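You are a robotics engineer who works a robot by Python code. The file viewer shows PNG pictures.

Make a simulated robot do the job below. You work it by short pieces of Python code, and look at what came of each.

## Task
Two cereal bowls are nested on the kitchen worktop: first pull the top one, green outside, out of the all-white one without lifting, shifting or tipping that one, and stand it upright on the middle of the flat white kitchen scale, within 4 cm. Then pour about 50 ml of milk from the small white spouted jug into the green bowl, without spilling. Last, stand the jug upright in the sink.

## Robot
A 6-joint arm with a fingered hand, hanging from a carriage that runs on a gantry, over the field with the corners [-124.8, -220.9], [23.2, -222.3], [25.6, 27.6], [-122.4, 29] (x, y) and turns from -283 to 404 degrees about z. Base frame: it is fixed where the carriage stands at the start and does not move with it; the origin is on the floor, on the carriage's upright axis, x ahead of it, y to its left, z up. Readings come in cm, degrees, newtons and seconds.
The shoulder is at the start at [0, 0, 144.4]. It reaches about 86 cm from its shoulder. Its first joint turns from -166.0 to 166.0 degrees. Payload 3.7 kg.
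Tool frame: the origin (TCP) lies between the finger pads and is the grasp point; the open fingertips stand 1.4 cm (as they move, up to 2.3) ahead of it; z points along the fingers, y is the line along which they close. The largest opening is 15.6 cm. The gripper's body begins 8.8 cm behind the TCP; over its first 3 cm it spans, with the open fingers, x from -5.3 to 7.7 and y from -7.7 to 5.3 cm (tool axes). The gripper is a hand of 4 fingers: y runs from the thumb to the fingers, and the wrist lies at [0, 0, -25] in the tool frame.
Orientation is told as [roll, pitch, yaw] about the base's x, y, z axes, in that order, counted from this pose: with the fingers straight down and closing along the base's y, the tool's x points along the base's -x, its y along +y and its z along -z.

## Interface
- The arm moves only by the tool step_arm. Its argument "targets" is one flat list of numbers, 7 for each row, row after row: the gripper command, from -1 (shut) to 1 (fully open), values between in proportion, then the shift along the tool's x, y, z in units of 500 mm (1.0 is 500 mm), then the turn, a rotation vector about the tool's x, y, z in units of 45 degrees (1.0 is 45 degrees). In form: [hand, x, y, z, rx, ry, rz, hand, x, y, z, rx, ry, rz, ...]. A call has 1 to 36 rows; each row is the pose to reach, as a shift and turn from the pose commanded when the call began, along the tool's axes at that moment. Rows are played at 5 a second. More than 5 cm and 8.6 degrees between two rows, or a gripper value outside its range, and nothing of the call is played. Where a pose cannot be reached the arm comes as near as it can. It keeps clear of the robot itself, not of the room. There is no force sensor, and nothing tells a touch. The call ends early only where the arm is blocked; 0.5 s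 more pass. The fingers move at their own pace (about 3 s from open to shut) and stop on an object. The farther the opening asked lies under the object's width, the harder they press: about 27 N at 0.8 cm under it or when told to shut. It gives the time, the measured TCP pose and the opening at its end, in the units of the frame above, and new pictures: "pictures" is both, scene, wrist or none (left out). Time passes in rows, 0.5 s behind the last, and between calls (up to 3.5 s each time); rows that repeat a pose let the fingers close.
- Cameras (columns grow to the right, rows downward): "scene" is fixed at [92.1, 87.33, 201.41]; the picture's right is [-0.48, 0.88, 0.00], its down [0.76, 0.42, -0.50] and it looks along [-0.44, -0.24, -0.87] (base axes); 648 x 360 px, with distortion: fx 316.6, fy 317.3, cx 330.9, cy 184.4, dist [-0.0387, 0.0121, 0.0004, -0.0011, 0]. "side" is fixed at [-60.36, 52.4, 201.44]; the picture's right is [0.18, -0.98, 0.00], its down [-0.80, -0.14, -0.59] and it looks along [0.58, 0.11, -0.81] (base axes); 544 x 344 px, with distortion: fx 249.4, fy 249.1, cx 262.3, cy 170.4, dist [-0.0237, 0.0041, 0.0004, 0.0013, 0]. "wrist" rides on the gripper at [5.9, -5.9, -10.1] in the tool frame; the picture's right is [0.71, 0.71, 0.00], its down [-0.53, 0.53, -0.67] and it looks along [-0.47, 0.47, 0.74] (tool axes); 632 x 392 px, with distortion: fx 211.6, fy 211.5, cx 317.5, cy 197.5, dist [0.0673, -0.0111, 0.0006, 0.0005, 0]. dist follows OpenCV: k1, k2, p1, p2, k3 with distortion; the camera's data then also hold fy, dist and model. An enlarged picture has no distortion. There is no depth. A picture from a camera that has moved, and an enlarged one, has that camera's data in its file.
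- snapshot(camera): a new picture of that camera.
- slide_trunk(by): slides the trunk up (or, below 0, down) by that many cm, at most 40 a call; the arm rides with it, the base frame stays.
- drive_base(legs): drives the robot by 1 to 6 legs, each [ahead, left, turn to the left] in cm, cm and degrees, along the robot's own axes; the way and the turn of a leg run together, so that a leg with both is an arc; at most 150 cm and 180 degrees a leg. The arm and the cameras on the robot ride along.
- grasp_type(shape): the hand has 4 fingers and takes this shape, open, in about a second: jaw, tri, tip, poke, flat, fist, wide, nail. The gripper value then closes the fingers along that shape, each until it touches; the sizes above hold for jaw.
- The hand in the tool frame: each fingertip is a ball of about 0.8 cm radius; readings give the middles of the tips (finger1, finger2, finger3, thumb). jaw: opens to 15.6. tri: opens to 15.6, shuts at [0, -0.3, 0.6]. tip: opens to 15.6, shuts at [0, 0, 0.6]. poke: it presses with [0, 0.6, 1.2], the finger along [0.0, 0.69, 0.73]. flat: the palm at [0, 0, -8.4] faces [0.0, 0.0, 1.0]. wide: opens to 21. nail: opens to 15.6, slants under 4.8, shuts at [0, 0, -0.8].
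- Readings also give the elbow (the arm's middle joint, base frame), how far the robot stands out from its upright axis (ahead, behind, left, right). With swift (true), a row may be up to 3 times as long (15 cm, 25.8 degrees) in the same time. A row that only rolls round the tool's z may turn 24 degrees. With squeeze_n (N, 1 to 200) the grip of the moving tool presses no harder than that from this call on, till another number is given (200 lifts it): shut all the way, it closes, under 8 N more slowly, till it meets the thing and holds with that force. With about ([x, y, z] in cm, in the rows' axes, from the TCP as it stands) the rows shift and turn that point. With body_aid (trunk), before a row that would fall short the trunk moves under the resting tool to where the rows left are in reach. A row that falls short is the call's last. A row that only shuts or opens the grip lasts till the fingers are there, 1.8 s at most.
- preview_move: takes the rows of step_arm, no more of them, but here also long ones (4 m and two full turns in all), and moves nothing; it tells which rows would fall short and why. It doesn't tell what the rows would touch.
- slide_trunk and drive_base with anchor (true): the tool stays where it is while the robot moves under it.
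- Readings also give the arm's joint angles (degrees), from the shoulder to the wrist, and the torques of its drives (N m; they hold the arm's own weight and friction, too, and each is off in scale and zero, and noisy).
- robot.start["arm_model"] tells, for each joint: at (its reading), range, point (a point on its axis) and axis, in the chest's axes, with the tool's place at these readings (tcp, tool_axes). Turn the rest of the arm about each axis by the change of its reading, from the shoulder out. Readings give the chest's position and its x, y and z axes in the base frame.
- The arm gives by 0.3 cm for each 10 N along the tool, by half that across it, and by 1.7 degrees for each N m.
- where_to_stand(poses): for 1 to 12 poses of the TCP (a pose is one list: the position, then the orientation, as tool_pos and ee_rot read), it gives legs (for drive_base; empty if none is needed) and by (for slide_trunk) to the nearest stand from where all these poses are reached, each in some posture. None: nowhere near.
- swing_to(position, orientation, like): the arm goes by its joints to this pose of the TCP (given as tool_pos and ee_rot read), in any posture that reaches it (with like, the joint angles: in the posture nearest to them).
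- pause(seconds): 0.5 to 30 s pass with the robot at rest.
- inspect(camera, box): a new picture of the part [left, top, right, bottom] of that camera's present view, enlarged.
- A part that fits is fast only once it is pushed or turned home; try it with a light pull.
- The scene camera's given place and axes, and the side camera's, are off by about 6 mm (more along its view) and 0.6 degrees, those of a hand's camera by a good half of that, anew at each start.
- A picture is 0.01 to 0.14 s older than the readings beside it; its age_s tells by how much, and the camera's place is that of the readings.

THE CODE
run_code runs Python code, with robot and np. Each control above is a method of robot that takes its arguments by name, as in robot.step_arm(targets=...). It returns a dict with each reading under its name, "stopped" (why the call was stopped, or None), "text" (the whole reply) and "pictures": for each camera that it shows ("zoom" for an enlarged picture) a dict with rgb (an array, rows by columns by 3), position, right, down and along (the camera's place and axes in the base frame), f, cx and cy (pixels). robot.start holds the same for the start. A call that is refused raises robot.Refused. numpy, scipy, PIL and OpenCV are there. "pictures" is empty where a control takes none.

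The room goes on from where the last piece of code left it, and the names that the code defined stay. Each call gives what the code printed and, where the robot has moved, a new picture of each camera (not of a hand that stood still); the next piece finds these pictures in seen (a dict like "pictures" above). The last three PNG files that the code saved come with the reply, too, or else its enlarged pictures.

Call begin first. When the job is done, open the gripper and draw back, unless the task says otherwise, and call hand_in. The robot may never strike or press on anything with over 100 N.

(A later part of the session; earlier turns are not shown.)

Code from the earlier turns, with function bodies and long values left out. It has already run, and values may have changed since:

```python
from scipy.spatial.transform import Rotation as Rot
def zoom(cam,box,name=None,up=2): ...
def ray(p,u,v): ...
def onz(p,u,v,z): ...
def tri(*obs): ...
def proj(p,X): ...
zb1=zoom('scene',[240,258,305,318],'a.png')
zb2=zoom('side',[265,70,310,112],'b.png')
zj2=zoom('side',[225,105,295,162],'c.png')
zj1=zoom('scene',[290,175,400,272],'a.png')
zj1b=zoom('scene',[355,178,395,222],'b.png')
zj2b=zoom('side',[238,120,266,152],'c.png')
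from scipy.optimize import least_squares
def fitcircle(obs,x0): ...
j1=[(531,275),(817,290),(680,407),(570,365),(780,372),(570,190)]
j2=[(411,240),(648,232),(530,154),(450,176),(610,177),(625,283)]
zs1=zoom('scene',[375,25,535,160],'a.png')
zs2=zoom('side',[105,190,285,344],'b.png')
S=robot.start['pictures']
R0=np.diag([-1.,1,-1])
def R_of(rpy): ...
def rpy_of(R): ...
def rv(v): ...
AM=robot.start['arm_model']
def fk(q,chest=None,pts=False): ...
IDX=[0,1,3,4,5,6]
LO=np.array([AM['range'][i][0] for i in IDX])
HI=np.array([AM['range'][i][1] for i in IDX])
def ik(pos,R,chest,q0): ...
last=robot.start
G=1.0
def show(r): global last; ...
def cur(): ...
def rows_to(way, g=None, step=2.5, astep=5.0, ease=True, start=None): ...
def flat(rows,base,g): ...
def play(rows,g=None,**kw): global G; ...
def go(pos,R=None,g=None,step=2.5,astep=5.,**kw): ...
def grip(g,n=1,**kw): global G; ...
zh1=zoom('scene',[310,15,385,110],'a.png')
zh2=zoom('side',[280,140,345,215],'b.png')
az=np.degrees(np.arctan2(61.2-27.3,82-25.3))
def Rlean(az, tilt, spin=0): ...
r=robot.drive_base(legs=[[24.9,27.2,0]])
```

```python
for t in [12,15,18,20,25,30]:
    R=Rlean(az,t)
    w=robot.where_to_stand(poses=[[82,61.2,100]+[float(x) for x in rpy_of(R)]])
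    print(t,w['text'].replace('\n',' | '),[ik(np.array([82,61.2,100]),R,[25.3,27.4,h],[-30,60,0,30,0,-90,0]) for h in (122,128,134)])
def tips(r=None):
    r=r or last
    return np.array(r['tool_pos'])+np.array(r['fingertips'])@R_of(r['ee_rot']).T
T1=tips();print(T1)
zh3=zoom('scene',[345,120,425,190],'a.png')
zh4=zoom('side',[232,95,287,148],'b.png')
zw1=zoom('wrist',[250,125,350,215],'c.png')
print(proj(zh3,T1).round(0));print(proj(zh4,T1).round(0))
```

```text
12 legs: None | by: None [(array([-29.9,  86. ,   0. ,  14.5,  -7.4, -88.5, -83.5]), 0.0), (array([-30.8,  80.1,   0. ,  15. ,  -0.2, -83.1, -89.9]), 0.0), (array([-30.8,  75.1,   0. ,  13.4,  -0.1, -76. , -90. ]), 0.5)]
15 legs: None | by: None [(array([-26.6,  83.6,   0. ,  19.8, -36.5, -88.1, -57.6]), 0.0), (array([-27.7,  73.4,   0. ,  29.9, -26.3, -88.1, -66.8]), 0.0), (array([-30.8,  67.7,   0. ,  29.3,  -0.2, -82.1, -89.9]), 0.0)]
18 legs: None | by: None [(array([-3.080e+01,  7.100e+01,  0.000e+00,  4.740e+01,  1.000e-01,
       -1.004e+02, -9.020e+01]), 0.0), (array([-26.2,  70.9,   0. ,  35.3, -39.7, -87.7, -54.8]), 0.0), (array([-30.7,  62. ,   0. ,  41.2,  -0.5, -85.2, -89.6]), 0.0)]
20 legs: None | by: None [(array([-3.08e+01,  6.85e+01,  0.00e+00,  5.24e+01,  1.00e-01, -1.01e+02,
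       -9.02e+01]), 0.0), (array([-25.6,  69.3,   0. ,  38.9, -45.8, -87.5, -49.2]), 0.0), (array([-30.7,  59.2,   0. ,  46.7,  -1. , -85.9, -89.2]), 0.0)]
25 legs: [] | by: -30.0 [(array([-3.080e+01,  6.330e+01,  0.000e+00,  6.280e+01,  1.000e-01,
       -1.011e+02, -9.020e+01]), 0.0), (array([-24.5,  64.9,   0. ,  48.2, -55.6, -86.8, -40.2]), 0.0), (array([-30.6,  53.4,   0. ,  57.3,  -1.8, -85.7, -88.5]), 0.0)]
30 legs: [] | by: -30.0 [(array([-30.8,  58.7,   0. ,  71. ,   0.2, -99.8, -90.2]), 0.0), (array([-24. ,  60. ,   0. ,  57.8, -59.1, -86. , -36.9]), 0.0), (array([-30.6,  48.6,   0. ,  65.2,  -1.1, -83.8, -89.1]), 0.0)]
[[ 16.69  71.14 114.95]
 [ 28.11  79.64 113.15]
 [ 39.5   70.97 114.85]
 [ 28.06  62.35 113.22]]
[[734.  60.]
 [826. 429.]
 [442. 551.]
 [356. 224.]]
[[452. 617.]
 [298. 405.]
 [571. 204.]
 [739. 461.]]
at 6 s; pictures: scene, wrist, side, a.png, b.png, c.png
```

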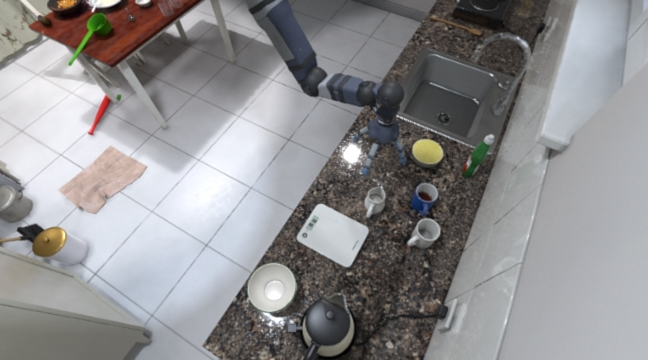

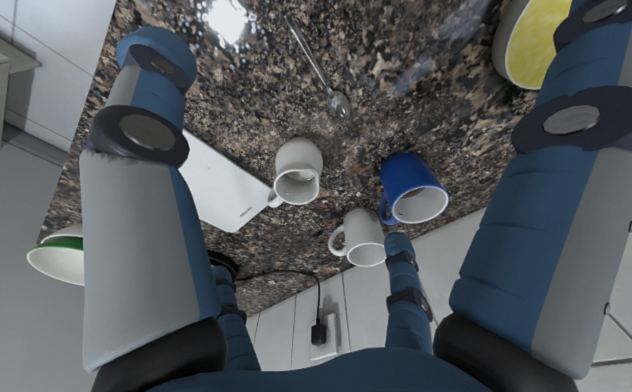

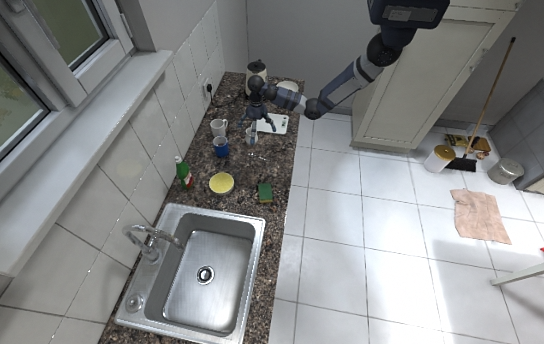

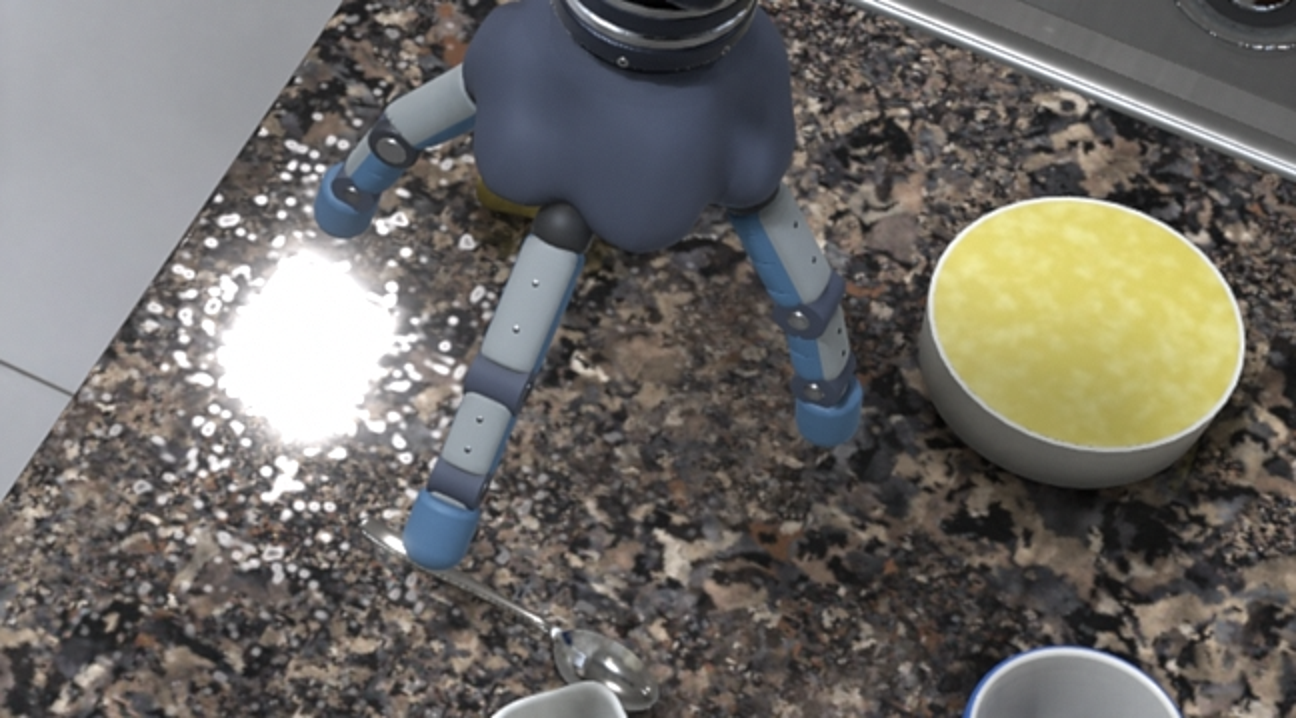

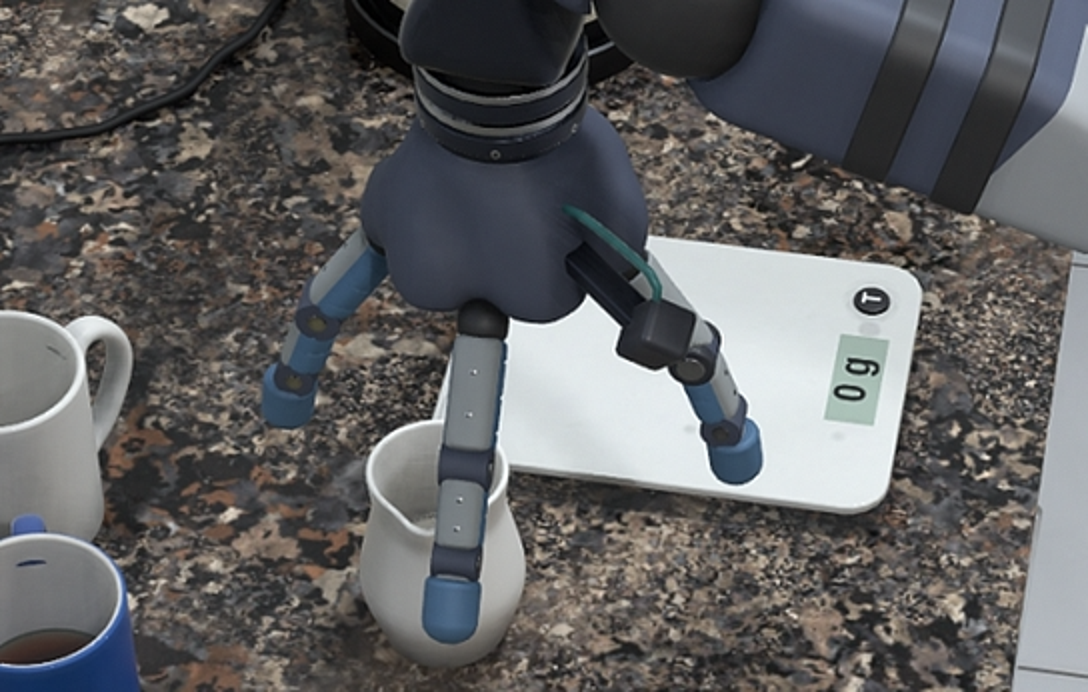

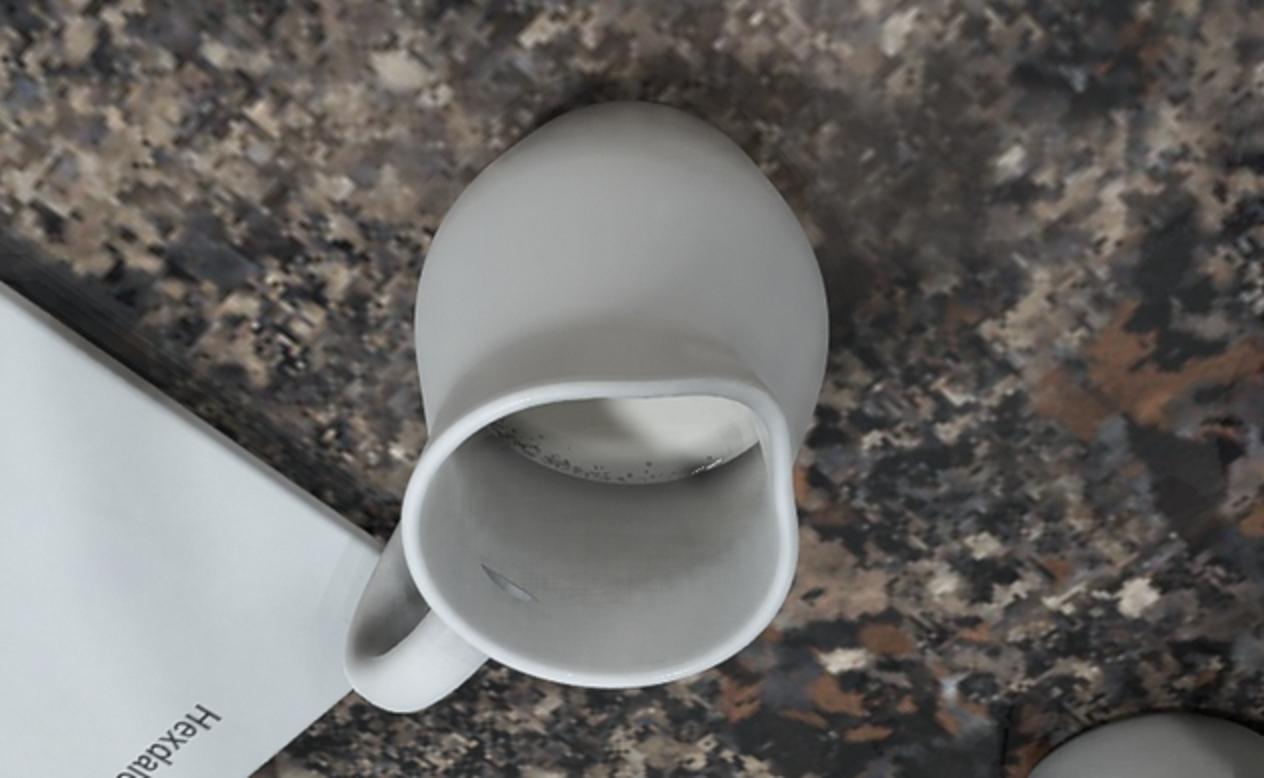

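```python
np.set_printoptions(suppress=True,precision=2,linewidth=160)
CH=lambda: np.array(last['chest position'],float)
def azof(p): c=CH(); return np.degrees(np.arctan2(p[1]-c[1],p[0]-c[0]))
def simulate(rows,chest=None,every=3,q=None):
    q=last['joint angles'] if q is None else q
    for i,(p,R) in enumerate(rows):
        q,e=ik(p,R,CH() if chest is None else chest,q)
        if i%every==0 or i==len(rows)-1 or e>0.05: print(i,p.round(1),q,e)
    return q
def preview(rows,g=None):
    r=robot.preview_move(targets=flat(rows[:36],cur(),G if g is None else g));print(r['text'])
p,R=cur();a0=azof(p)
c=CH()
pA=np.r_[c[:2]+50*np.array([np.cos(np.radians(a0)),np.sin(np.radians(a0))]),112]
RA=Rlean(a0,30,-a0)
rows=rows_to([(pA,RA)],step=2,astep=4)
simulate(rows,every=2);preview(rows)
r=play(rows)
pB=np.array([58,60,110.]);RB=Rlean(azof(pB),25,0)
rows=rows_to([(pB,RB)],step=3,astep=5)
simulate(rows);preview(rows)
```

```text
0 [ 28.1  71.1 113.8] [ -85.9   26.5    0.    89.1   -0.  -115.    -4.1] 0.04
2 [ 28.2  72.  113.5] [ -85.9   24.8    0.    91.4   -0.  -111.5   -4.1] 0.0
4 [ 28.3  73.3 113.1] [ -85.9   21.9    0.    94.4   -0.  -105.    -4.1] 0.0
6 [ 28.4  74.8 112.7] [-85.9  18.6   0.   96.7  -0.  -96.6  -4.1] 0.0
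8 [ 28.5  76.2 112.3] [-85.9  15.8   0.   97.8  -0.  -88.2  -4. ] 0.0
10 [ 28.5  77.  112. ] [-85.9  14.1   0.   97.9   0.1 -82.6  -4.1] 0.0
11 [ 28.5  77.1 112. ] [-85.9  13.8   0.   97.9   0.  -81.7  -4.1] 0.0
every row is in reach
fingertips at the last pose, as now bent (base frame): [[17.1, 76.7, 112.5], [28.4, 84.9, 115.7], [39.9, 76.5, 113.3], [28.6, 70.0, 107.1]]
{'stopped': None, 'clock': 8.3, 'tool_pos': [28.51, 77.21, 111.94], 'ee_rot': [29.9, -2.0, -0.6], 'width': 15.55, 'joint angles': [-86.0, 13.9, 0.0, 97.5, 0.4, -81.4, -4.4], 'chest position': [25.02, 27.28, 159.23]}
0 [ 28.8  77.1 111.9] [-85.6  13.8   0.   97.9  -0.6 -81.8  -4.2] 0.0
3 [ 32.2  75.  111.7] [-72.4  15.7   0.   97.5 -47.9 -83.5  25.6] 0.0
6 [ 38.4  71.4 111.3] [-60.6  20.2   0.   94.  -84.  -83.7  40.9] 0.34
7 [ 40.8  70.  111.1] [-57.3  19.6   0.   94.2 -84.  -83.9  33.9] 0.64
8 [ 43.3  68.6 111. ] [-53.8  19.2   0.   94.3 -84.  -84.2  26.6] 0.81
9 [ 45.7  67.2 110.8] [-50.3  19.    0.   94.2 -84.  -84.5  19.4] 0.86
10 [ 48.1  65.8 110.7] [-46.9  19.    0.   94.1 -84.  -84.8  12.3] 0.78
11 [ 50.4  64.5 110.5] [-43.7  19.2   0.   93.8 -84.  -84.9   5.6] 0.59
12 [ 52.4  63.2 110.4] [-40.7  19.5   0.   93.5 -84.  -85.   -0.6] 0.33
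15 [ 57.   60.6 110.1] [-35.9  15.9   0.   96.  -60.8 -85.1 -35.8] 0.0
17 [ 58.  60. 110.] [-36.5  13.7   0.   97.5 -44.9 -85.1 -52.7] 0.0
would fall short: row 8, 9, 10, 11, 12, 13 (row 8: joint 4 at its end (1 is at the shoulder); short by 2.9 cm and 4.0 degrees; another posture of the arm reaches the last pose; with body_aid the robot looks for a place from which the rows are in reach)
fingertips at the last pose, as now bent (base frame): [[50.4, 52.4, 106.2], [52.1, 66.3, 109.5], [65.0, 66.9, 115.8], [64.3, 54.1, 109.5]]
at 8 s; pictures: scene, wrist, side
```

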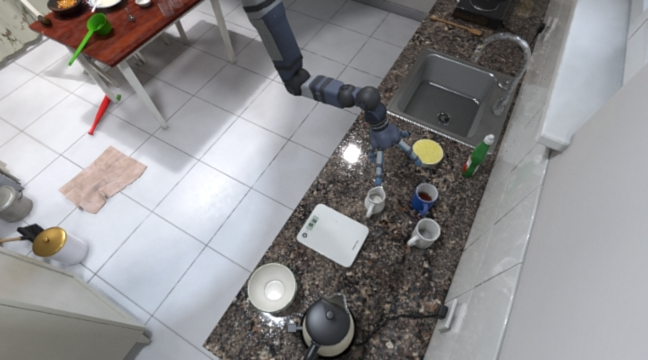

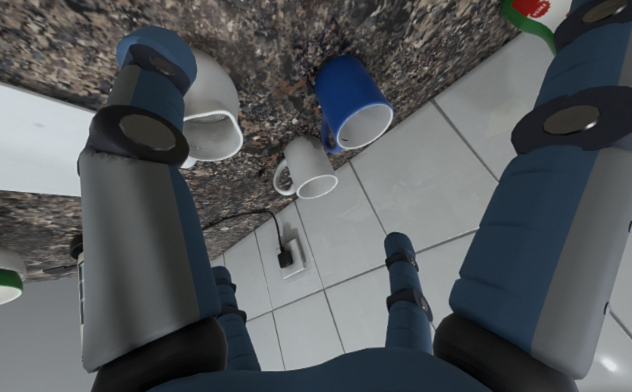

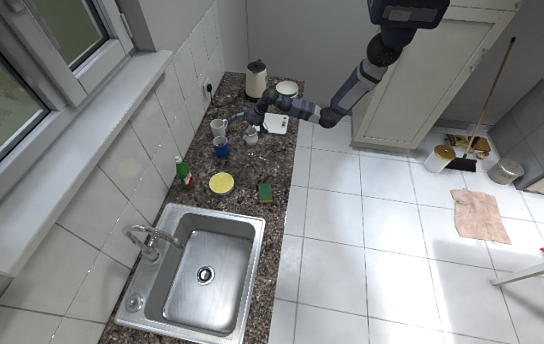

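```python
def polar_of(p,R,c=None):
    c=CH() if c is None else c
    a=np.degrees(np.arctan2(p[1]-c[1],p[0]-c[0]));rad=np.hypot(p[0]-c[0],p[1]-c[1])
    Rl=rv([0,0,-a])@R
    t=np.degrees(np.arctan2(Rl[0,2],-Rl[2,2]))
    M=rv([0,t,0])@Rl@R0.T
    s=np.degrees(np.arctan2(M[1,0],M[0,0]))
    return np.array([a,rad,p[2],t,s])
def pose_of(v,c=None):
    c=CH() if c is None else c
    a,rad,z,t,s=v
    return np.array([c[0]+rad*np.cos(np.radians(a)),c[1]+rad*np.sin(np.radians(a)),z]),Rlean(a,t,s)
def spin_now():
    # spin continuous with joint 7 : j7 = -90 - spin (mod 360)
    return polar_of(*cur())
def prow(v0,v1,step=2.5,astep=5.):
    v0=np.array(v0,float);v1=np.array(v1,float)
    S=np.linspace(0,1,41);P=[pose_of(v0+(v1-v0)*s) for s in S]
    L=sum(np.linalg.norm(P[i+1][0]-P[i][0]) for i in range(40))
    A=sum(np.degrees(Rot.from_matrix(P[i][1].T@P[i+1][1]).magnitude()) for i in range(40))
    n=int(np.ceil(1.5*max(L/step,A/astep,1)))
    return [pose_of(v0+(v1-v0)*(lambda s:s*s*(3-2*s))(i/n)) for i in range(1,n+1)]
def lowtip(rows):
    F=np.array(last['fingertips'])
    return [round(float((p+F@R.T)[:,2].min()),1) for p,R in rows]
v0=polar_of(*cur());print(v0)
v1=np.array([45,55,112,22,-180])
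rows=prow(v0,v1,step=3,astep=7)
simulate(rows,every=4);print(lowtip(rows));preview(rows)
```

```text
[ 86.    50.05 111.94  29.96 -86.06]
0 [ 28.6  77.2 111.9] [-85.9  14.    0.   97.6   0.  -81.6  -3.6] 0.0
4 [ 31.4  77.3 111.9] [-82.8  15.    0.   96.4   0.  -82.    3.4] 0.0
8 [ 36.9  77.1 112. ] [-76.6  17.1   0.   93.9   0.  -82.8  17.6] 0.0
12 [ 44.   75.9 112. ] [-68.7  19.8   0.   90.4   0.  -83.6  35.7] 0.0
16 [ 51.4  73.4 112. ] [-60.3  22.7   0.   86.4   0.  -84.2  55. ] 0.0
20 [ 57.8  70.3 112. ] [-52.6  25.5   0.   82.5   0.  -84.5  72.5] 0.0
24 [ 62.3  67.4 112. ] [-47.1  27.5   0.   79.5   0.  -84.6  85.1] 0.0
28 [ 63.9  66.2 112. ] [-45.   28.3   0.   78.3   0.  -84.6  90. ] 0.0
[107.1, 107.1, 107.1, 107.2, 107.2, 107.3, 107.3, 107.4, 107.6, 107.7, 107.9, 108.1, 108.3, 108.6, 108.8, 109.1, 109.0, 108.8, 108.7, 108.7, 108.6, 108.6, 108.6, 108.6, 108.6, 108.7, 108.7, 108.7, 108.7]
every row is in reach
fingertips at the last pose, as now bent (base frame): [[71.1, 73.3, 117.3], [70.2, 60.2, 111.5], [56.2, 58.4, 108.7], [58.0, 72.4, 111.5]]
at 8 s; pictures: scene, wrist, side
```

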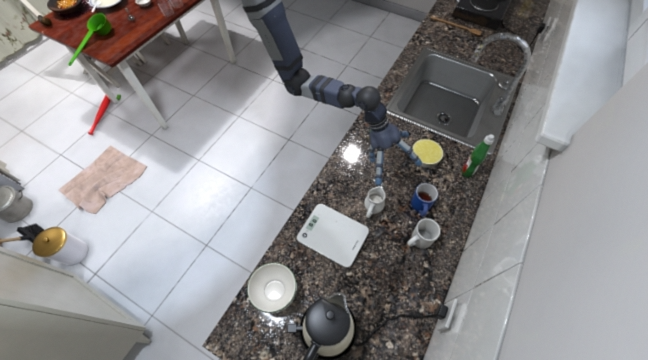

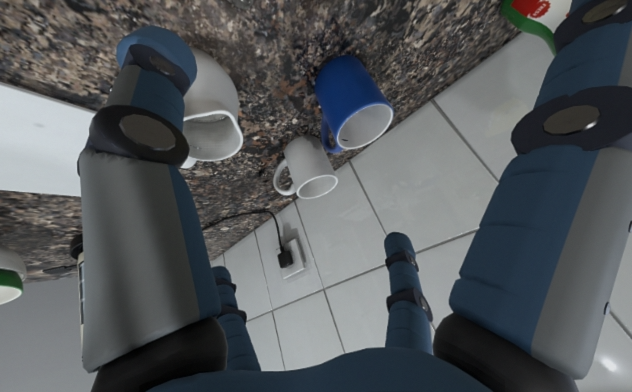

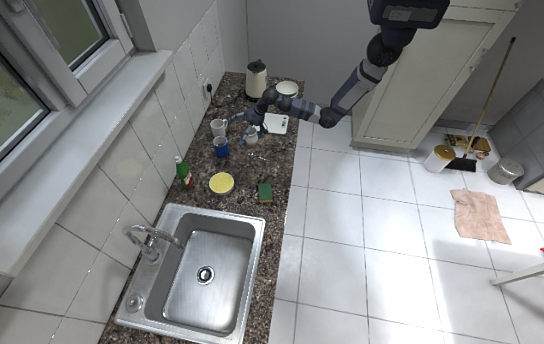

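```python
v1=np.array([48,52,111,24,-180])
rows=prow(v0,v1,step=3,astep=7)
print(min(lowtip(rows)))
r=play(rows)
wA=zoom('wrist',[200,0,450,300],'a.png')
TA=tips()
sA=zoom('scene',[280,180,400,290],'b.png')
dA=zoom('side',[235,60,315,140],'c.png')
print(proj(sA,TA).round(0));print(proj(dA,TA).round(0))
```

```text
107.1
{'stopped': None, 'clock': 14.3, 'tool_pos': [59.77, 65.87, 110.93], 'ee_rot': [0.2, 24.1, -131.7], 'width': 15.55, 'joint angles': [-47.5, 21.2, 0.0, 86.8, -2.2, -83.9, 91.4], 'chest position': [25.02, 27.28, 159.23]}
[[588. 428.]
 [348. 343.]
 [456. 121.]
 [693. 231.]]
[[468. 151.]
 [650. 252.]
 [659. 423.]
 [454. 351.]]
at 14 s; pictures: scene, wrist, side, a.png, b.png, c.png
```

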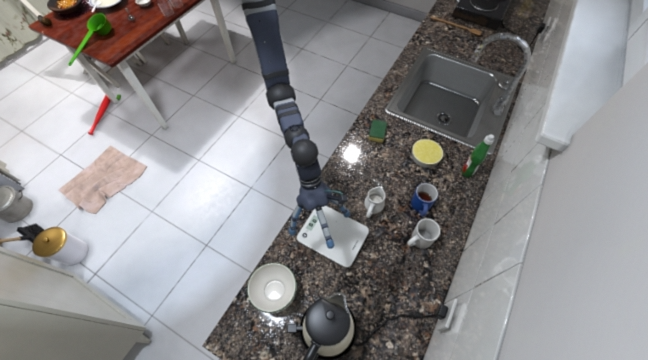

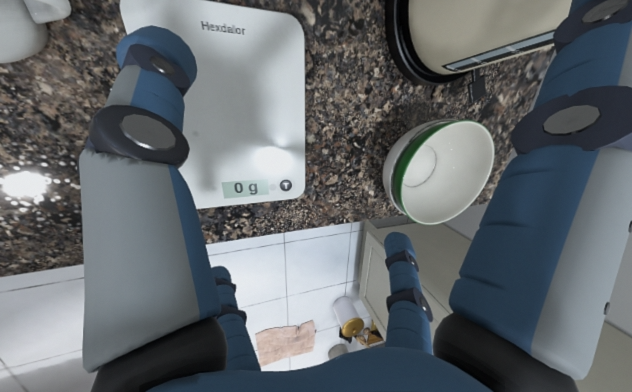

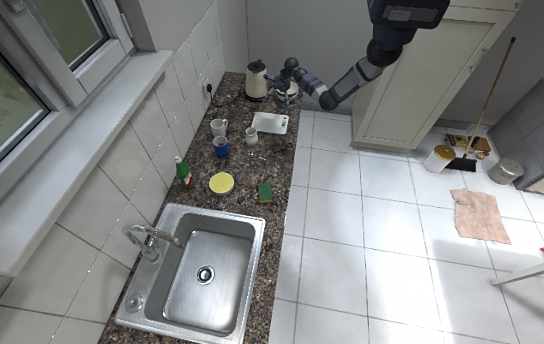

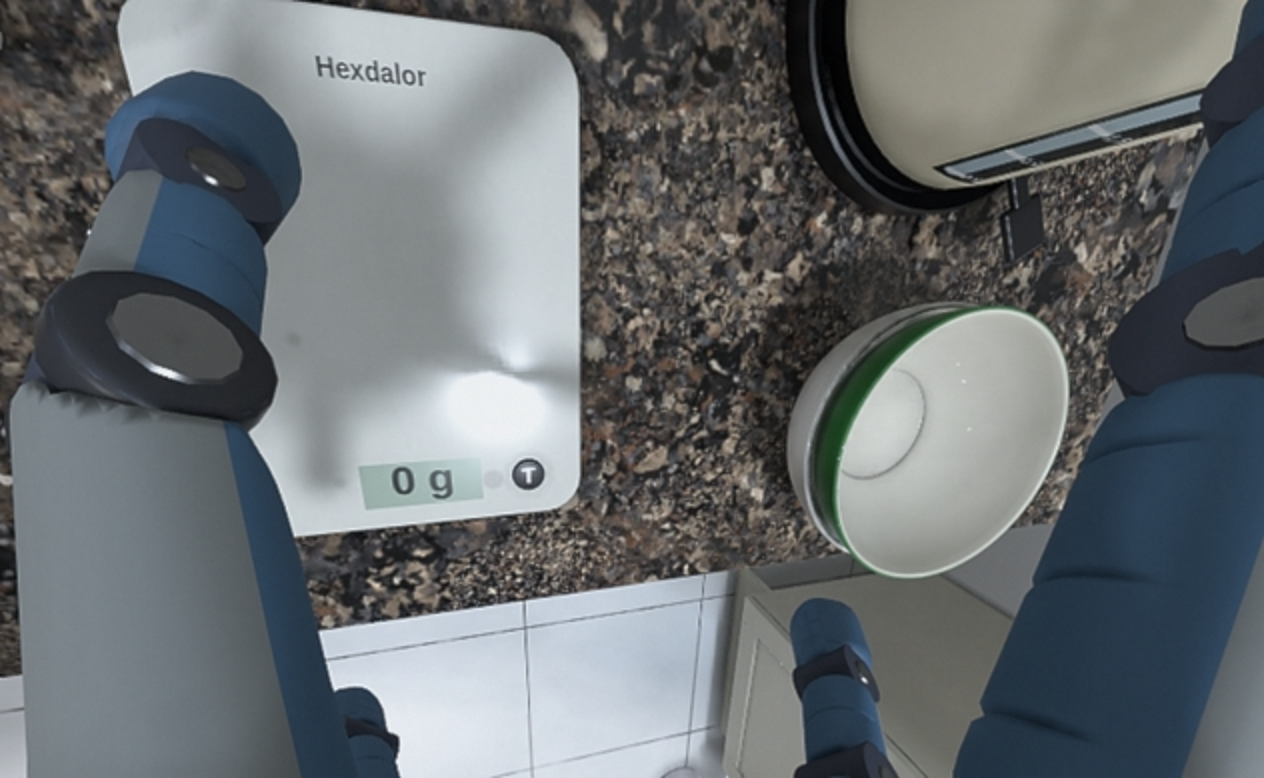

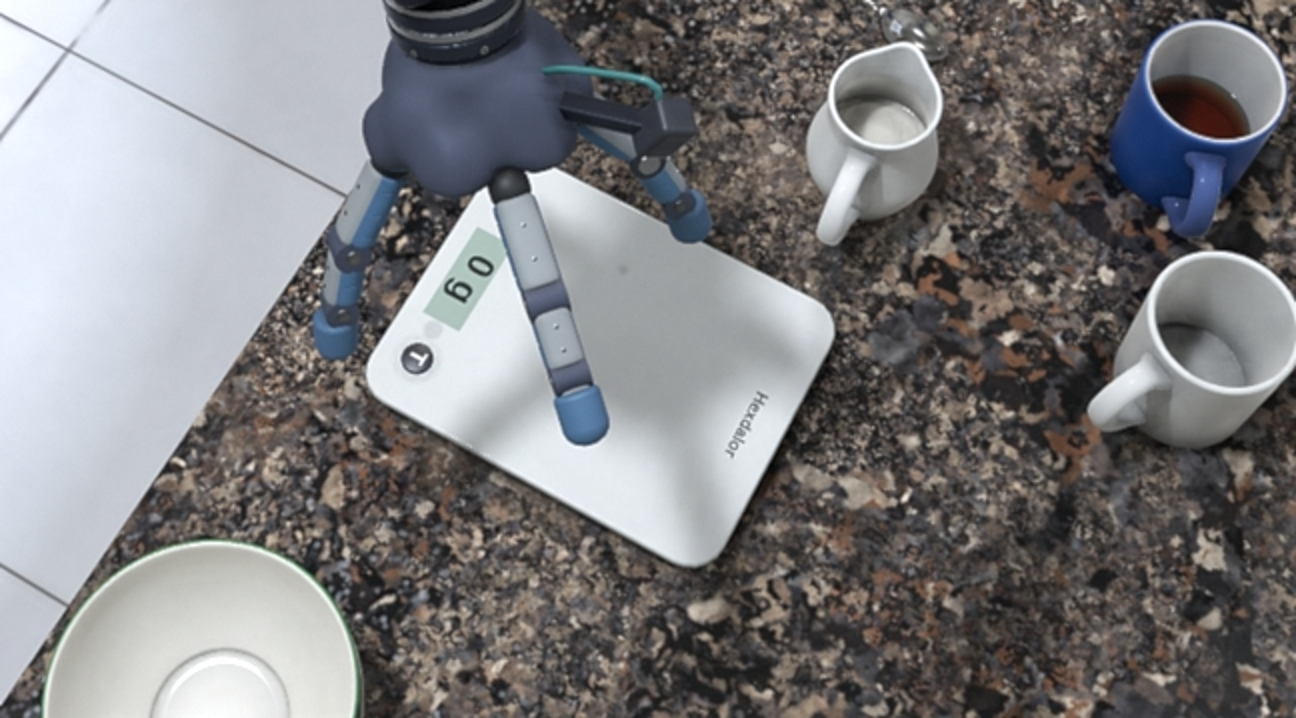

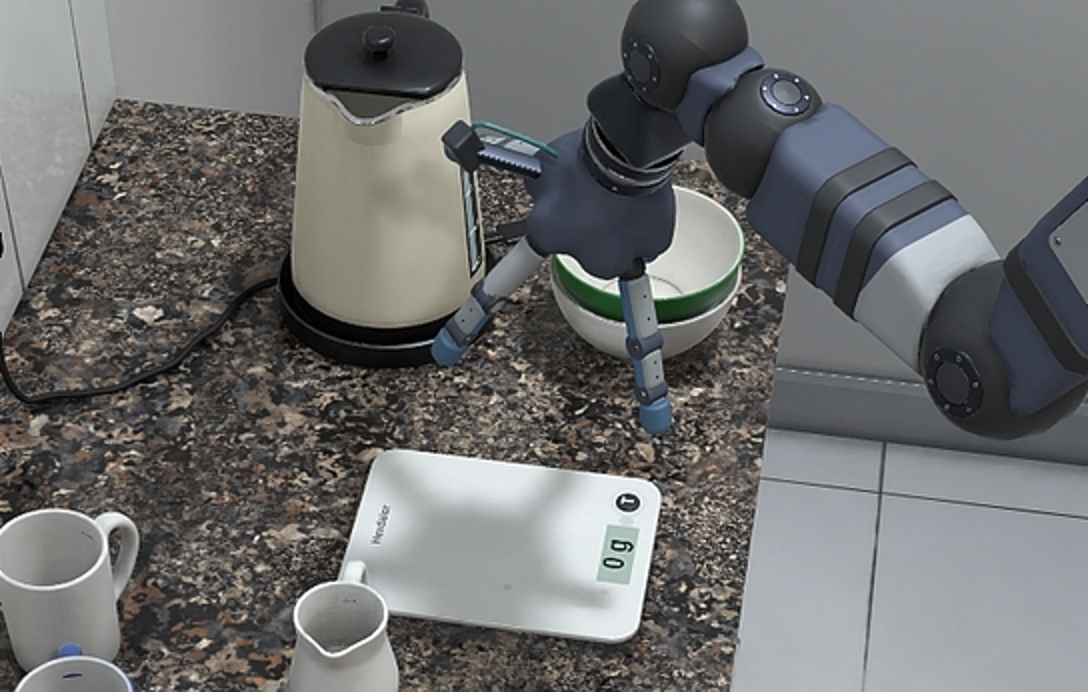

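```python
c=CH();B=np.array([82,61.2]);aB=azof(B);rB=np.hypot(*(B-c[:2]));print(aB,rB)
v0=polar_of(*cur()); v0[4]=v0[4]-360 if v0[4]>0 else v0[4]; print(v0)
v1=np.array([aB,rB,c[2]-37,21,-180])
rows=prow(v0,v1,step=3,astep=7)
simulate(rows,every=2);preview(rows)
for p,R in rows[::2]:
    F=p+np.array(last['fingertips']+[[5.9,-5.9,-10.1]])@R.T
    print(np.hypot(F[:,0]-81.8,F[:,1]-81.9).round(1),F[:,2].round(1))
```

```text
30.76519439173649 66.31204113884597
[  48.     51.93  110.93   24.1  -179.72]
0 [ 60.1  65.9 111.1] [-47.7  21.4   0.   87.    0.  -84.4  89.7] 0.0
2 [ 62.7  65.8 112.5] [-45.7  25.1   0.   84.    0.1 -85.5  89.7] 0.0
4 [ 66.9  65.4 114.7] [-42.   31.4   0.   78.2  -1.8 -86.5  91.3] 0.0
6 [ 72.   64.5 117.2] [-38.4  39.2   0.   69.7   0.2 -86.5  89.7] 0.0
8 [ 76.9  63.1 119.7] [-34.7  47.3   0.   59.    0.  -84.7  89.9] 0.0
10 [ 80.6  61.8 121.5] [-31.9  54.5   0.   48.3   0.  -81.6  90. ] 0.0
12 [ 82.   61.2 122.2] [-30.8  57.8   0.   42.9   0.  -79.7  90. ] 0.0
every row is in reach
fingertips at the last pose, as now bent (base frame): [[90.9, 66.4, 127.3], [86.6, 53.9, 121.6], [72.6, 55.6, 119.2], [77.9, 68.7, 121.7]]
[17.3 26.4 37.6 29.7 27.6] [116.8 110.5 107.4 110.6 122.7]
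[15.1 25.4 35.8 27.  25. ] [118.1 111.9 108.8 111.9 124.1]
[12.2 24.3 33.1 22.8 21. ] [120.2 114.1 111.2 114.1 126.3]
[11.3 24.4 30.4 18.3 17. ] [122.6 116.6 113.9 116.7 128.8]
[13.5 25.7 28.6 15.  14.6] [125.  119.1 116.4 119.2 131.2]
[16.6 27.5 28.  13.8 14.4] [126.7 120.9 118.4 121.  133.1]
[18.  28.4 27.9 13.7 14.7] [127.4 121.6 119.1 121.7 133.8]
at 14 s; pictures: scene, wrist, side
```

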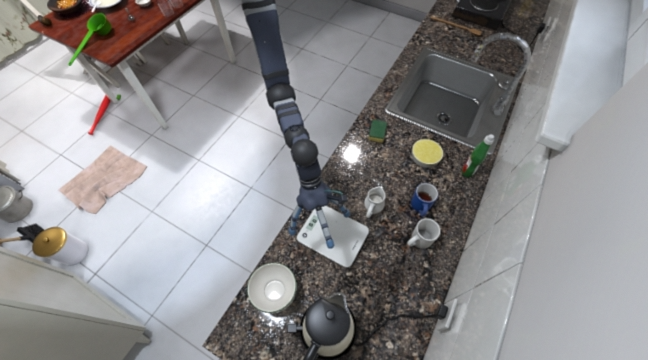

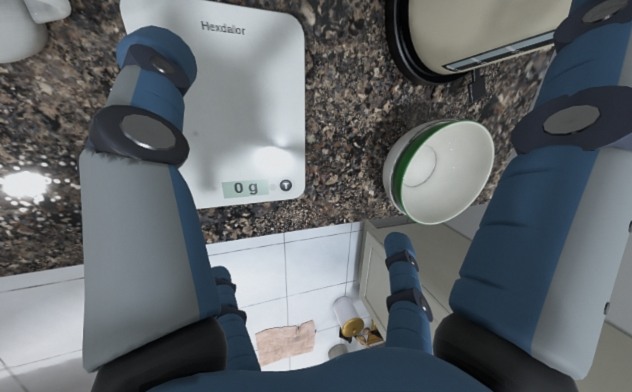

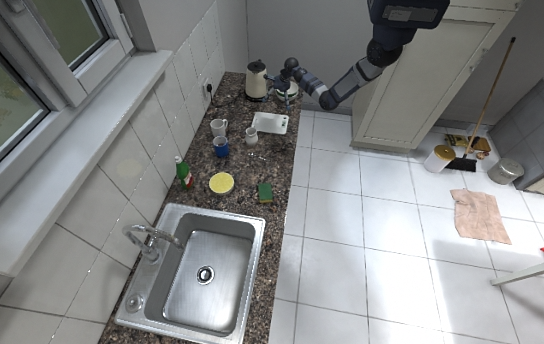

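```python
vm=np.array([aB,52,112,24,-180]); v1=np.array([aB,rB,c[2]-38,21,-180])
rows=prow(v0,vm,step=3,astep=6)+prow(vm,v1,step=3,astep=6)
print(len(rows),min(lowtip(rows)))
r=play(rows)
wB0=zoom('wrist',[215,0,455,220],'c.png')
r=robot.slide_trunk(by=-12);show(r)
wB=zoom('wrist',[190,0,470,240],'a.png')
TB=tips()
dB=zoom('side',[255,45,320,112],'b.png')
print(proj(dB,TB).round(0))
```

```text
17 107.3
{'stopped': None, 'clock': 18.0, 'tool_pos': [82.18, 61.2, 121.25], 'ee_rot': [-0.1, 21.2, -149.2], 'width': 15.55, 'joint angles': [-30.5, 58.2, 0.0, 39.8, -0.8, -76.8, 90.6], 'chest position': [25.02, 27.28, 159.24]}
{'stopped': None, 'clock': 20.0, 'tool_pos': [82.07, 61.13, 109.38], 'ee_rot': [0.0, 20.9, -149.4], 'width': 15.55, 'joint angles': [-30.5, 58.8, 0.0, 38.8, -0.8, -76.8, 90.6], 'chest position': [24.95, 27.35, 147.25]}
[[501. 151.]
 [681. 294.]
 [627. 460.]
 [427. 349.]]
at 20 s; pictures: scene, wrist, side, c.png, a.png, b.png
```

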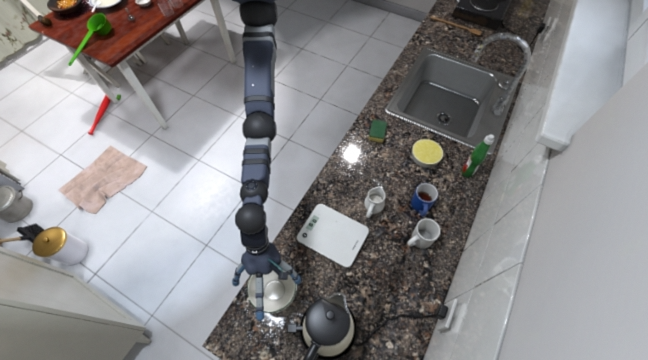

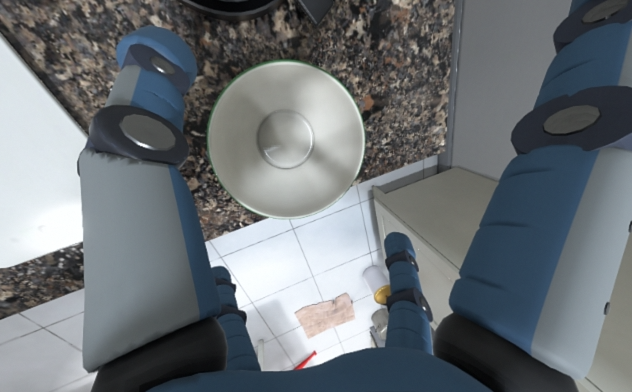

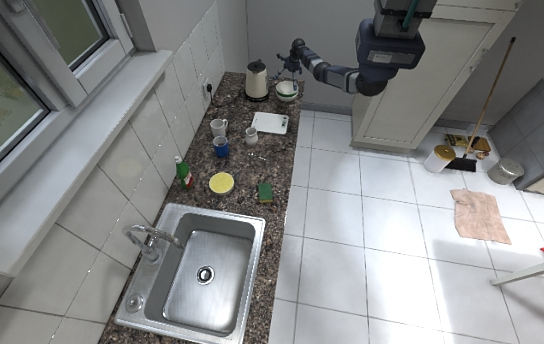

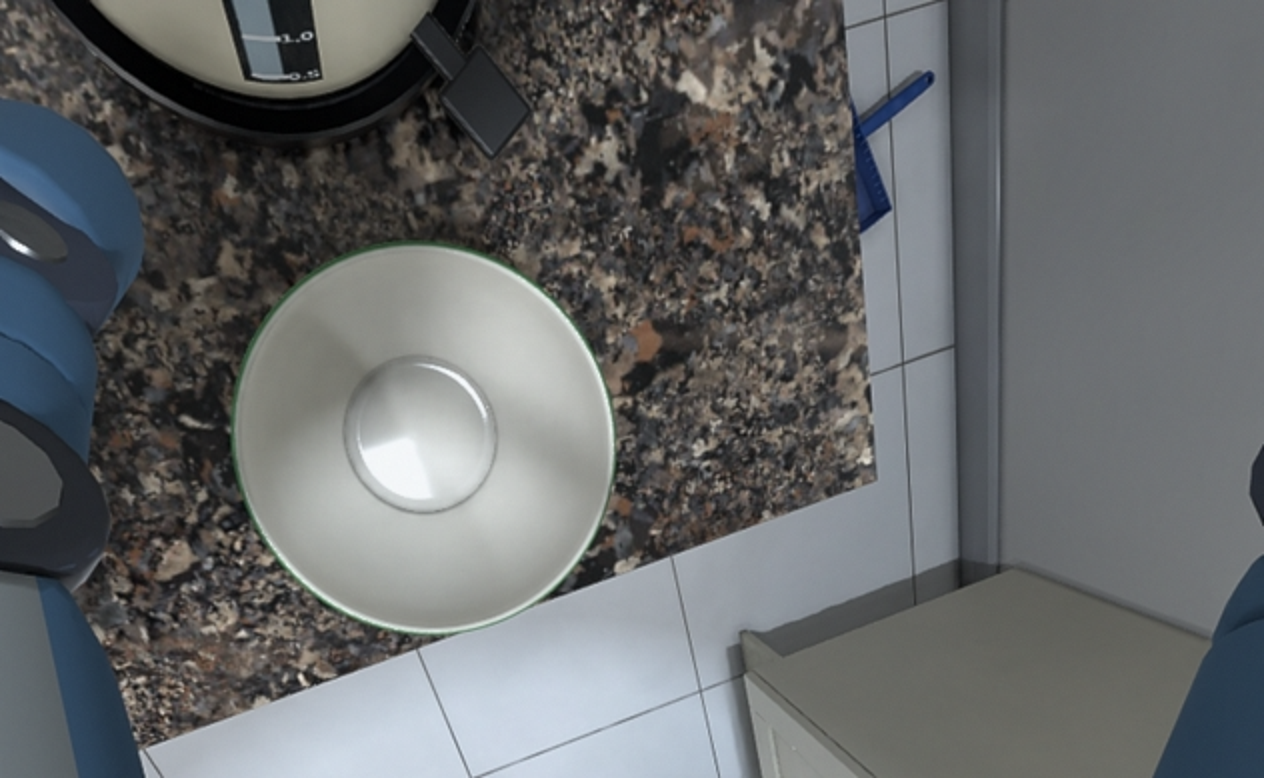

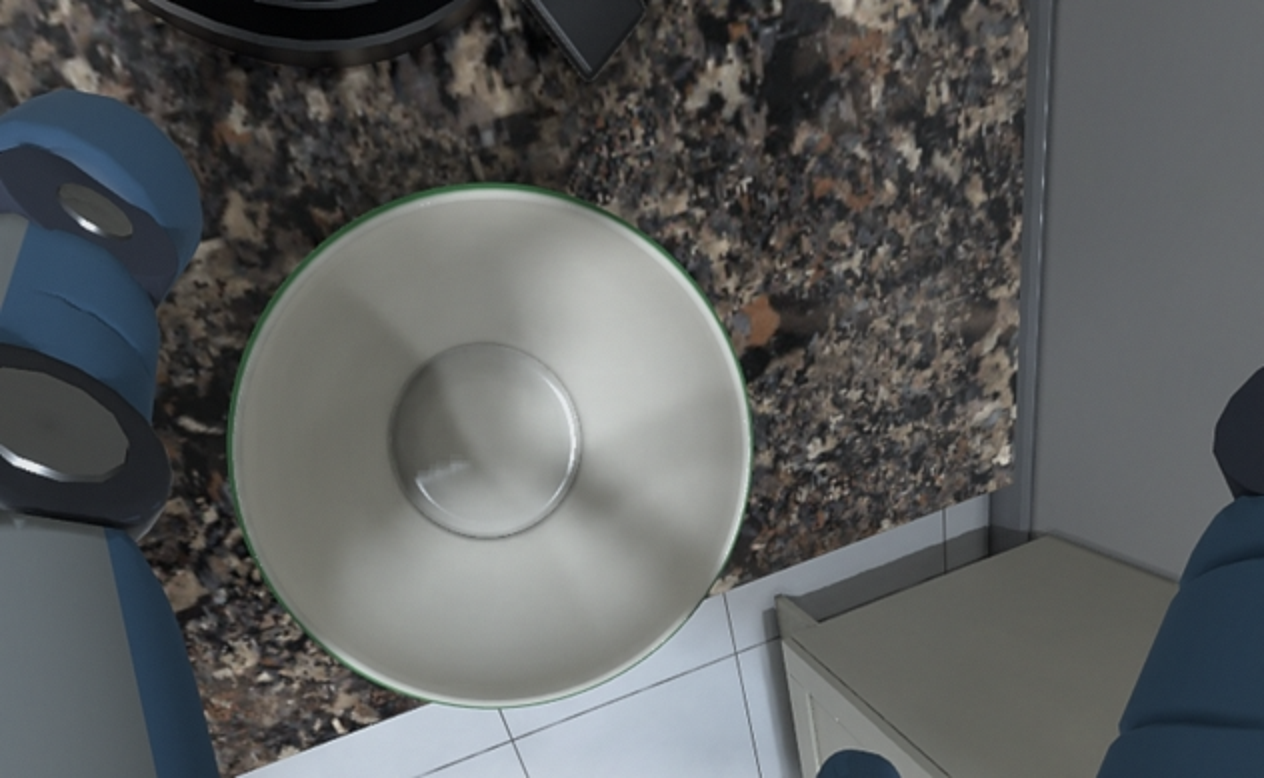

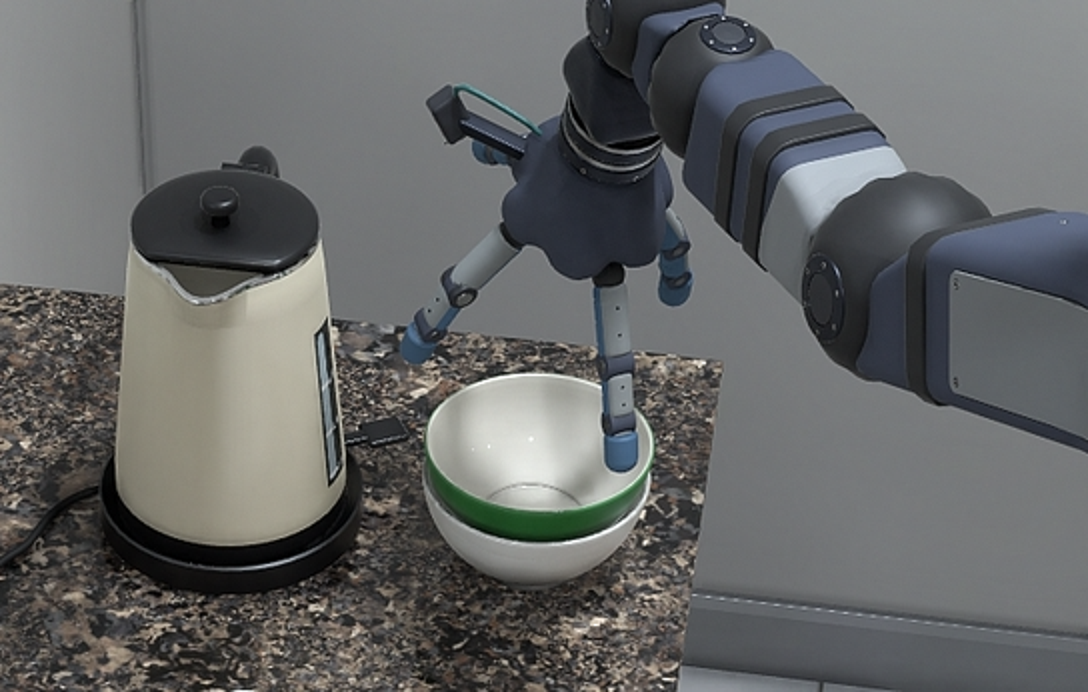

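```python
from scipy.ndimage import map_coordinates, gaussian_filter
def corr(p,d):
    A=np.array([p['right'],p['down'],p['along']],float).T
    q=dict(p);A2=A@rv(d[3:6]);q['right'],q['down'],q['along']=A2.T
    q['position']=np.array(p['position'],float)+A@d[:3];return q
def circ(x,n=48):
    t=np.linspace(0,2*np.pi,n,endpoint=False)
    return np.c_[x[0]+x[3]*np.cos(t),x[1]+x[3]*np.sin(t),np.full(n,x[2])]
def rimpts(p,x,w=22,n=48):
    U=proj(p,circ(x,n));cen=U.mean(0);im=gaussian_filter(p['rgb'].astype(float),(1,1,0));out=[]
    for i in range(n):
        t=U[(i+1)%n]-U[i-1];nn=np.array([t[1],-t[0]]);nn/=np.linalg.norm(nn)
        if nn@(U[i]-cen)<0: nn=-nn
        s=np.arange(-w,w,.5);P=U[i]+s[:,None]*nn
        ch=[map_coordinates(im[...,k],[P[:,1],P[:,0]],order=1) for k in range(3)]
        gr=ch[1]-(ch[0]+ch[2])/2
        if gr.max()<14: continue
        k0=np.argmax(gr>0.6*gr.max())
        g=-np.gradient(ch[0]);lo=max(k0-12,0);k=lo+np.argmax(g[lo:k0+4])
        out.append(P[k])
    return np.array(out)
x0=[82,61.2,100.35,7.4]
rimviews=[('scene',zb1,rimpts(zb1,x0,30)),('side',zb2,rimpts(zb2,x0)),('wrist',wA,rimpts(wA,x0)),('wrist',wB0,rimpts(wB0,x0,30)),('wrist',wB,rimpts(wB,x0,35))]
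print([len(v[2]) for v in rimviews])
Tfirst=np.array([3.15,43.84,113.71])+np.array([[11.32,-0.01,-0.91],[-0.01,8.61,0.64],[-11.32,0.06,-1.02],[0.04,-8.68,0.57]])@R_of([.1,0,0]).T
known=[('scene',zh3,T1[1],(827,417)),('scene',zh3,T1[2],(437,540)),('scene',zh3,T1[3],(342,211)),
('side',zh4,T1[0],(450,617)),('side',zh4,T1[1],(286,403)),('side',zh4,T1[3],(735,460)),
('scene',sA,TA[0],(584,423)),('scene',sA,TA[1],(335,338)),('scene',sA,TA[3],(689,220)),
('side',dA,TA[2],(656,419)),('side',dA,TA[3],(446,350)),
('scene',zh1,Tfirst[1],(751,537)),('scene',zh1,Tfirst[2],(498,592)),('scene',zh1,Tfirst[3],(458,427)),
('side',zh2,Tfirst[0],(497,520)),('side',zh2,Tfirst[1],(319,306)),('side',zh2,Tfirst[3],(697,360)),
('side',dB,TB[1],(675,290)),('side',dB,TB[2],(621,455)),('side',dB,TB[3],(415,347))]
LM={'T':[('scene',zj1,(349,443)),('side',zj2,(844,158)),('wrist',wA,(528,474))],
'spot':[('scene',zj1,(583,343)),('side',zj2,(675,277)),('wrist',wA,(293,340))],
'd1':[('scene',zj1,(417,294)),('side',zj2,(847,274)),('wrist',wA,(365,509))],
'd2':[('scene',zj1,(457,316)),('side',zj2,(800,269)),('wrist',wA,(359,465))],
'd3':[('scene',zj1,(397,412)),('side',zj2,(815,188)),('wrist',wA,(481,458))],
'd4':[('scene',zj1,(356,391)),('side',zj2,(861,193)),('wrist',wA,(484,499))],
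'H':[('scene',zj1,(741,486)),('side',zj2,(489,212)),('wrist',wA,(324,68))],
'spout':[('scene',zj1b,(727,145)),('side',zj2b,(503,341)),('wrist',zw1,(766,402))],
'drain':[('scene',zs1,(581,498)),('side',zs2,(594,376))],
'corner':[('side',zb2,(830,160)),('wrist',wB0,(877,480))]}
names=list(LM)
def dist(p,uv,X):
    o,d=ray(p,*uv);v=X-o;return v-d*(v@d)
def bares(x):
    D={'scene':x[0:6],'side':x[6:12],'wrist':x[12:18]};out=[]
    for k in D:
        s=0.6 if k!='wrist' else 0.35
        out+=list(D[k]/s)
    for cam,p,X,uv in known: out+=list(dist(corr(p,D[cam]),uv,X)/0.15)
    for i,n in enumerate(names):
        for cam,p,uv in LM[n]: out+=list(dist(corr(p,D[cam]),uv,x[22+3*i:25+3*i])/0.08)
    for cam,p,pts in rimviews:
        q=corr(p,D[cam])
        for u,v in pts[::2]:
            P=onz(q,u,v,x[20]);out.append((np.hypot(P[0]-x[18],P[1]-x[19])-x[21])/0.12)
    return np.array(out)
xi=np.r_[np.zeros(18),x0,np.concatenate([tri(*[(p,*uv) for c_,p,uv in LM[n]])[0] for n in names])]
s=least_squares(bares,xi,loss='soft_l1')
X=s.x;DC={'scene':X[0:6],'side':X[6:12],'wrist':X[12:18]};print(DC);print('rim',X[18:22])
for i,n in enumerate(names): print(n,X[22+3*i:25+3*i])
print(np.sqrt(np.mean(s.fun**2)))
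for cam,p,pts in rimviews:
    q=corr(p,DC[cam]);P=np.array([onz(q,u,v,X[20]) for u,v in pts])
    f=least_squares(lambda y:np.hypot(P[:,0]-y[0],P[:,1]-y[1])-y[2],[82,61,7.4],loss='soft_l1',f_scale=.05);print(cam,f.x,np.std(f.fun).round(3))
```

```text
[48, 30, 24, 39, 35]
{'scene': array([ 0.22,  0.24,  1.  , -0.09,  0.1 ,  0.04]), 'side': array([ 0.13,  0.3 ,  0.48,  0.13, -0.05,  0.46]), 'wrist': array([-0.24, -0.01,  0.43,  0.19,  0.07, -0.04])}
rim [ 81.82  61.19 100.28   7.33]
T [60.31 59.58 92.91]
spot [50.17 66.99 92.83]
d1 [51.85 58.43 92.82]
d2 [51.91 60.81 92.74]
d3 [57.84 60.78 92.91]
d4 [57.84 58.41 92.9 ]
H [53.19 77.17 92.91]
spout [ 33.79  76.16 100.87]
drain [-35.83  85.39  74.53]
corner [106.58  49.93  91.04]
0.4480784086493853
scene [81.82 61.17  7.32] 0.014
side [81.81 61.17  7.32] 0.014
wrist [81.73 61.19  7.27] 0.021
wrist [81.81 61.21  7.33] 0.019
wrist [81.81 61.24  7.33] 0.016
at 20 s; pictures: none, as the robot has not moved
```

```python
BC=np.array([81.81,61.2,100.28])
r=robot.slide_trunk(by=-5);show(r)
aB=azof(BC);RB=Rlean(aB,21,180)
tipc=np.r_[BC[:2]+0.12*np.array([np.cos(np.radians(aB)),np.sin(np.radians(aB))]),99.4]
PG=tipc-0.7*RB[:,2];print(PG)
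r=go(PG+[0,0,2.3],RB,step=0.7)
def wfit(box=[150,20,480,330],name=None,x=None,w=25):
    p=zoom('wrist',box,name);q=corr(p,DC['wrist'])
    x=[*BC,7.33] if x is None else x
    pts=rimpts(q,x,w)
    def res(y):
        P=np.array([onz(q,u,v,y[2]) for u,v in pts]);return np.hypot(P[:,0]-y[0],P[:,1]-y[1])-7.33
    f=least_squares(res,x[:3],loss='cauchy',f_scale=.05);print('rim fit',f.x,len(pts),np.median(abs(f.fun)).round(3));return q,f.x
q,y=wfit(name='a.png')
print(tips())
dB=zoom('side',[262,58,312,110],'b.png')
sB=zoom('scene',[228,245,312,325],'c.png')
```

```text
{'stopped': None, 'clock': 21.2, 'tool_pos': [82.19, 61.09, 104.2], 'ee_rot': [-0.1, 20.7, -149.3], 'width': 15.55, 'joint angles': [-30.5, 59.0, 0.0, 38.3, -0.8, -76.5, 90.7], 'chest position': [24.88, 27.31, 142.22]}
[ 81.7   61.13 100.05]
{'stopped': None, 'clock': 22.5, 'tool_pos': [81.66, 61.4, 102.4], 'ee_rot': [-0.2, 21.3, -149.3], 'width': 15.55, 'joint angles': [-30.9, 57.0, 0.0, 38.4, -0.1, -74.3, 90.4], 'chest position': [24.89, 27.31, 142.22]}
rim fit [ 81.89  61.31 100.18] 25 0.003
[[ 90.5   66.51 107.63]
 [ 86.26  54.12 101.77]
 [ 72.17  55.83  99.25]
 [ 77.43  68.98 101.91]]
at 22 s; pictures: scene, wrist, side, a.png, b.png, c.png
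```

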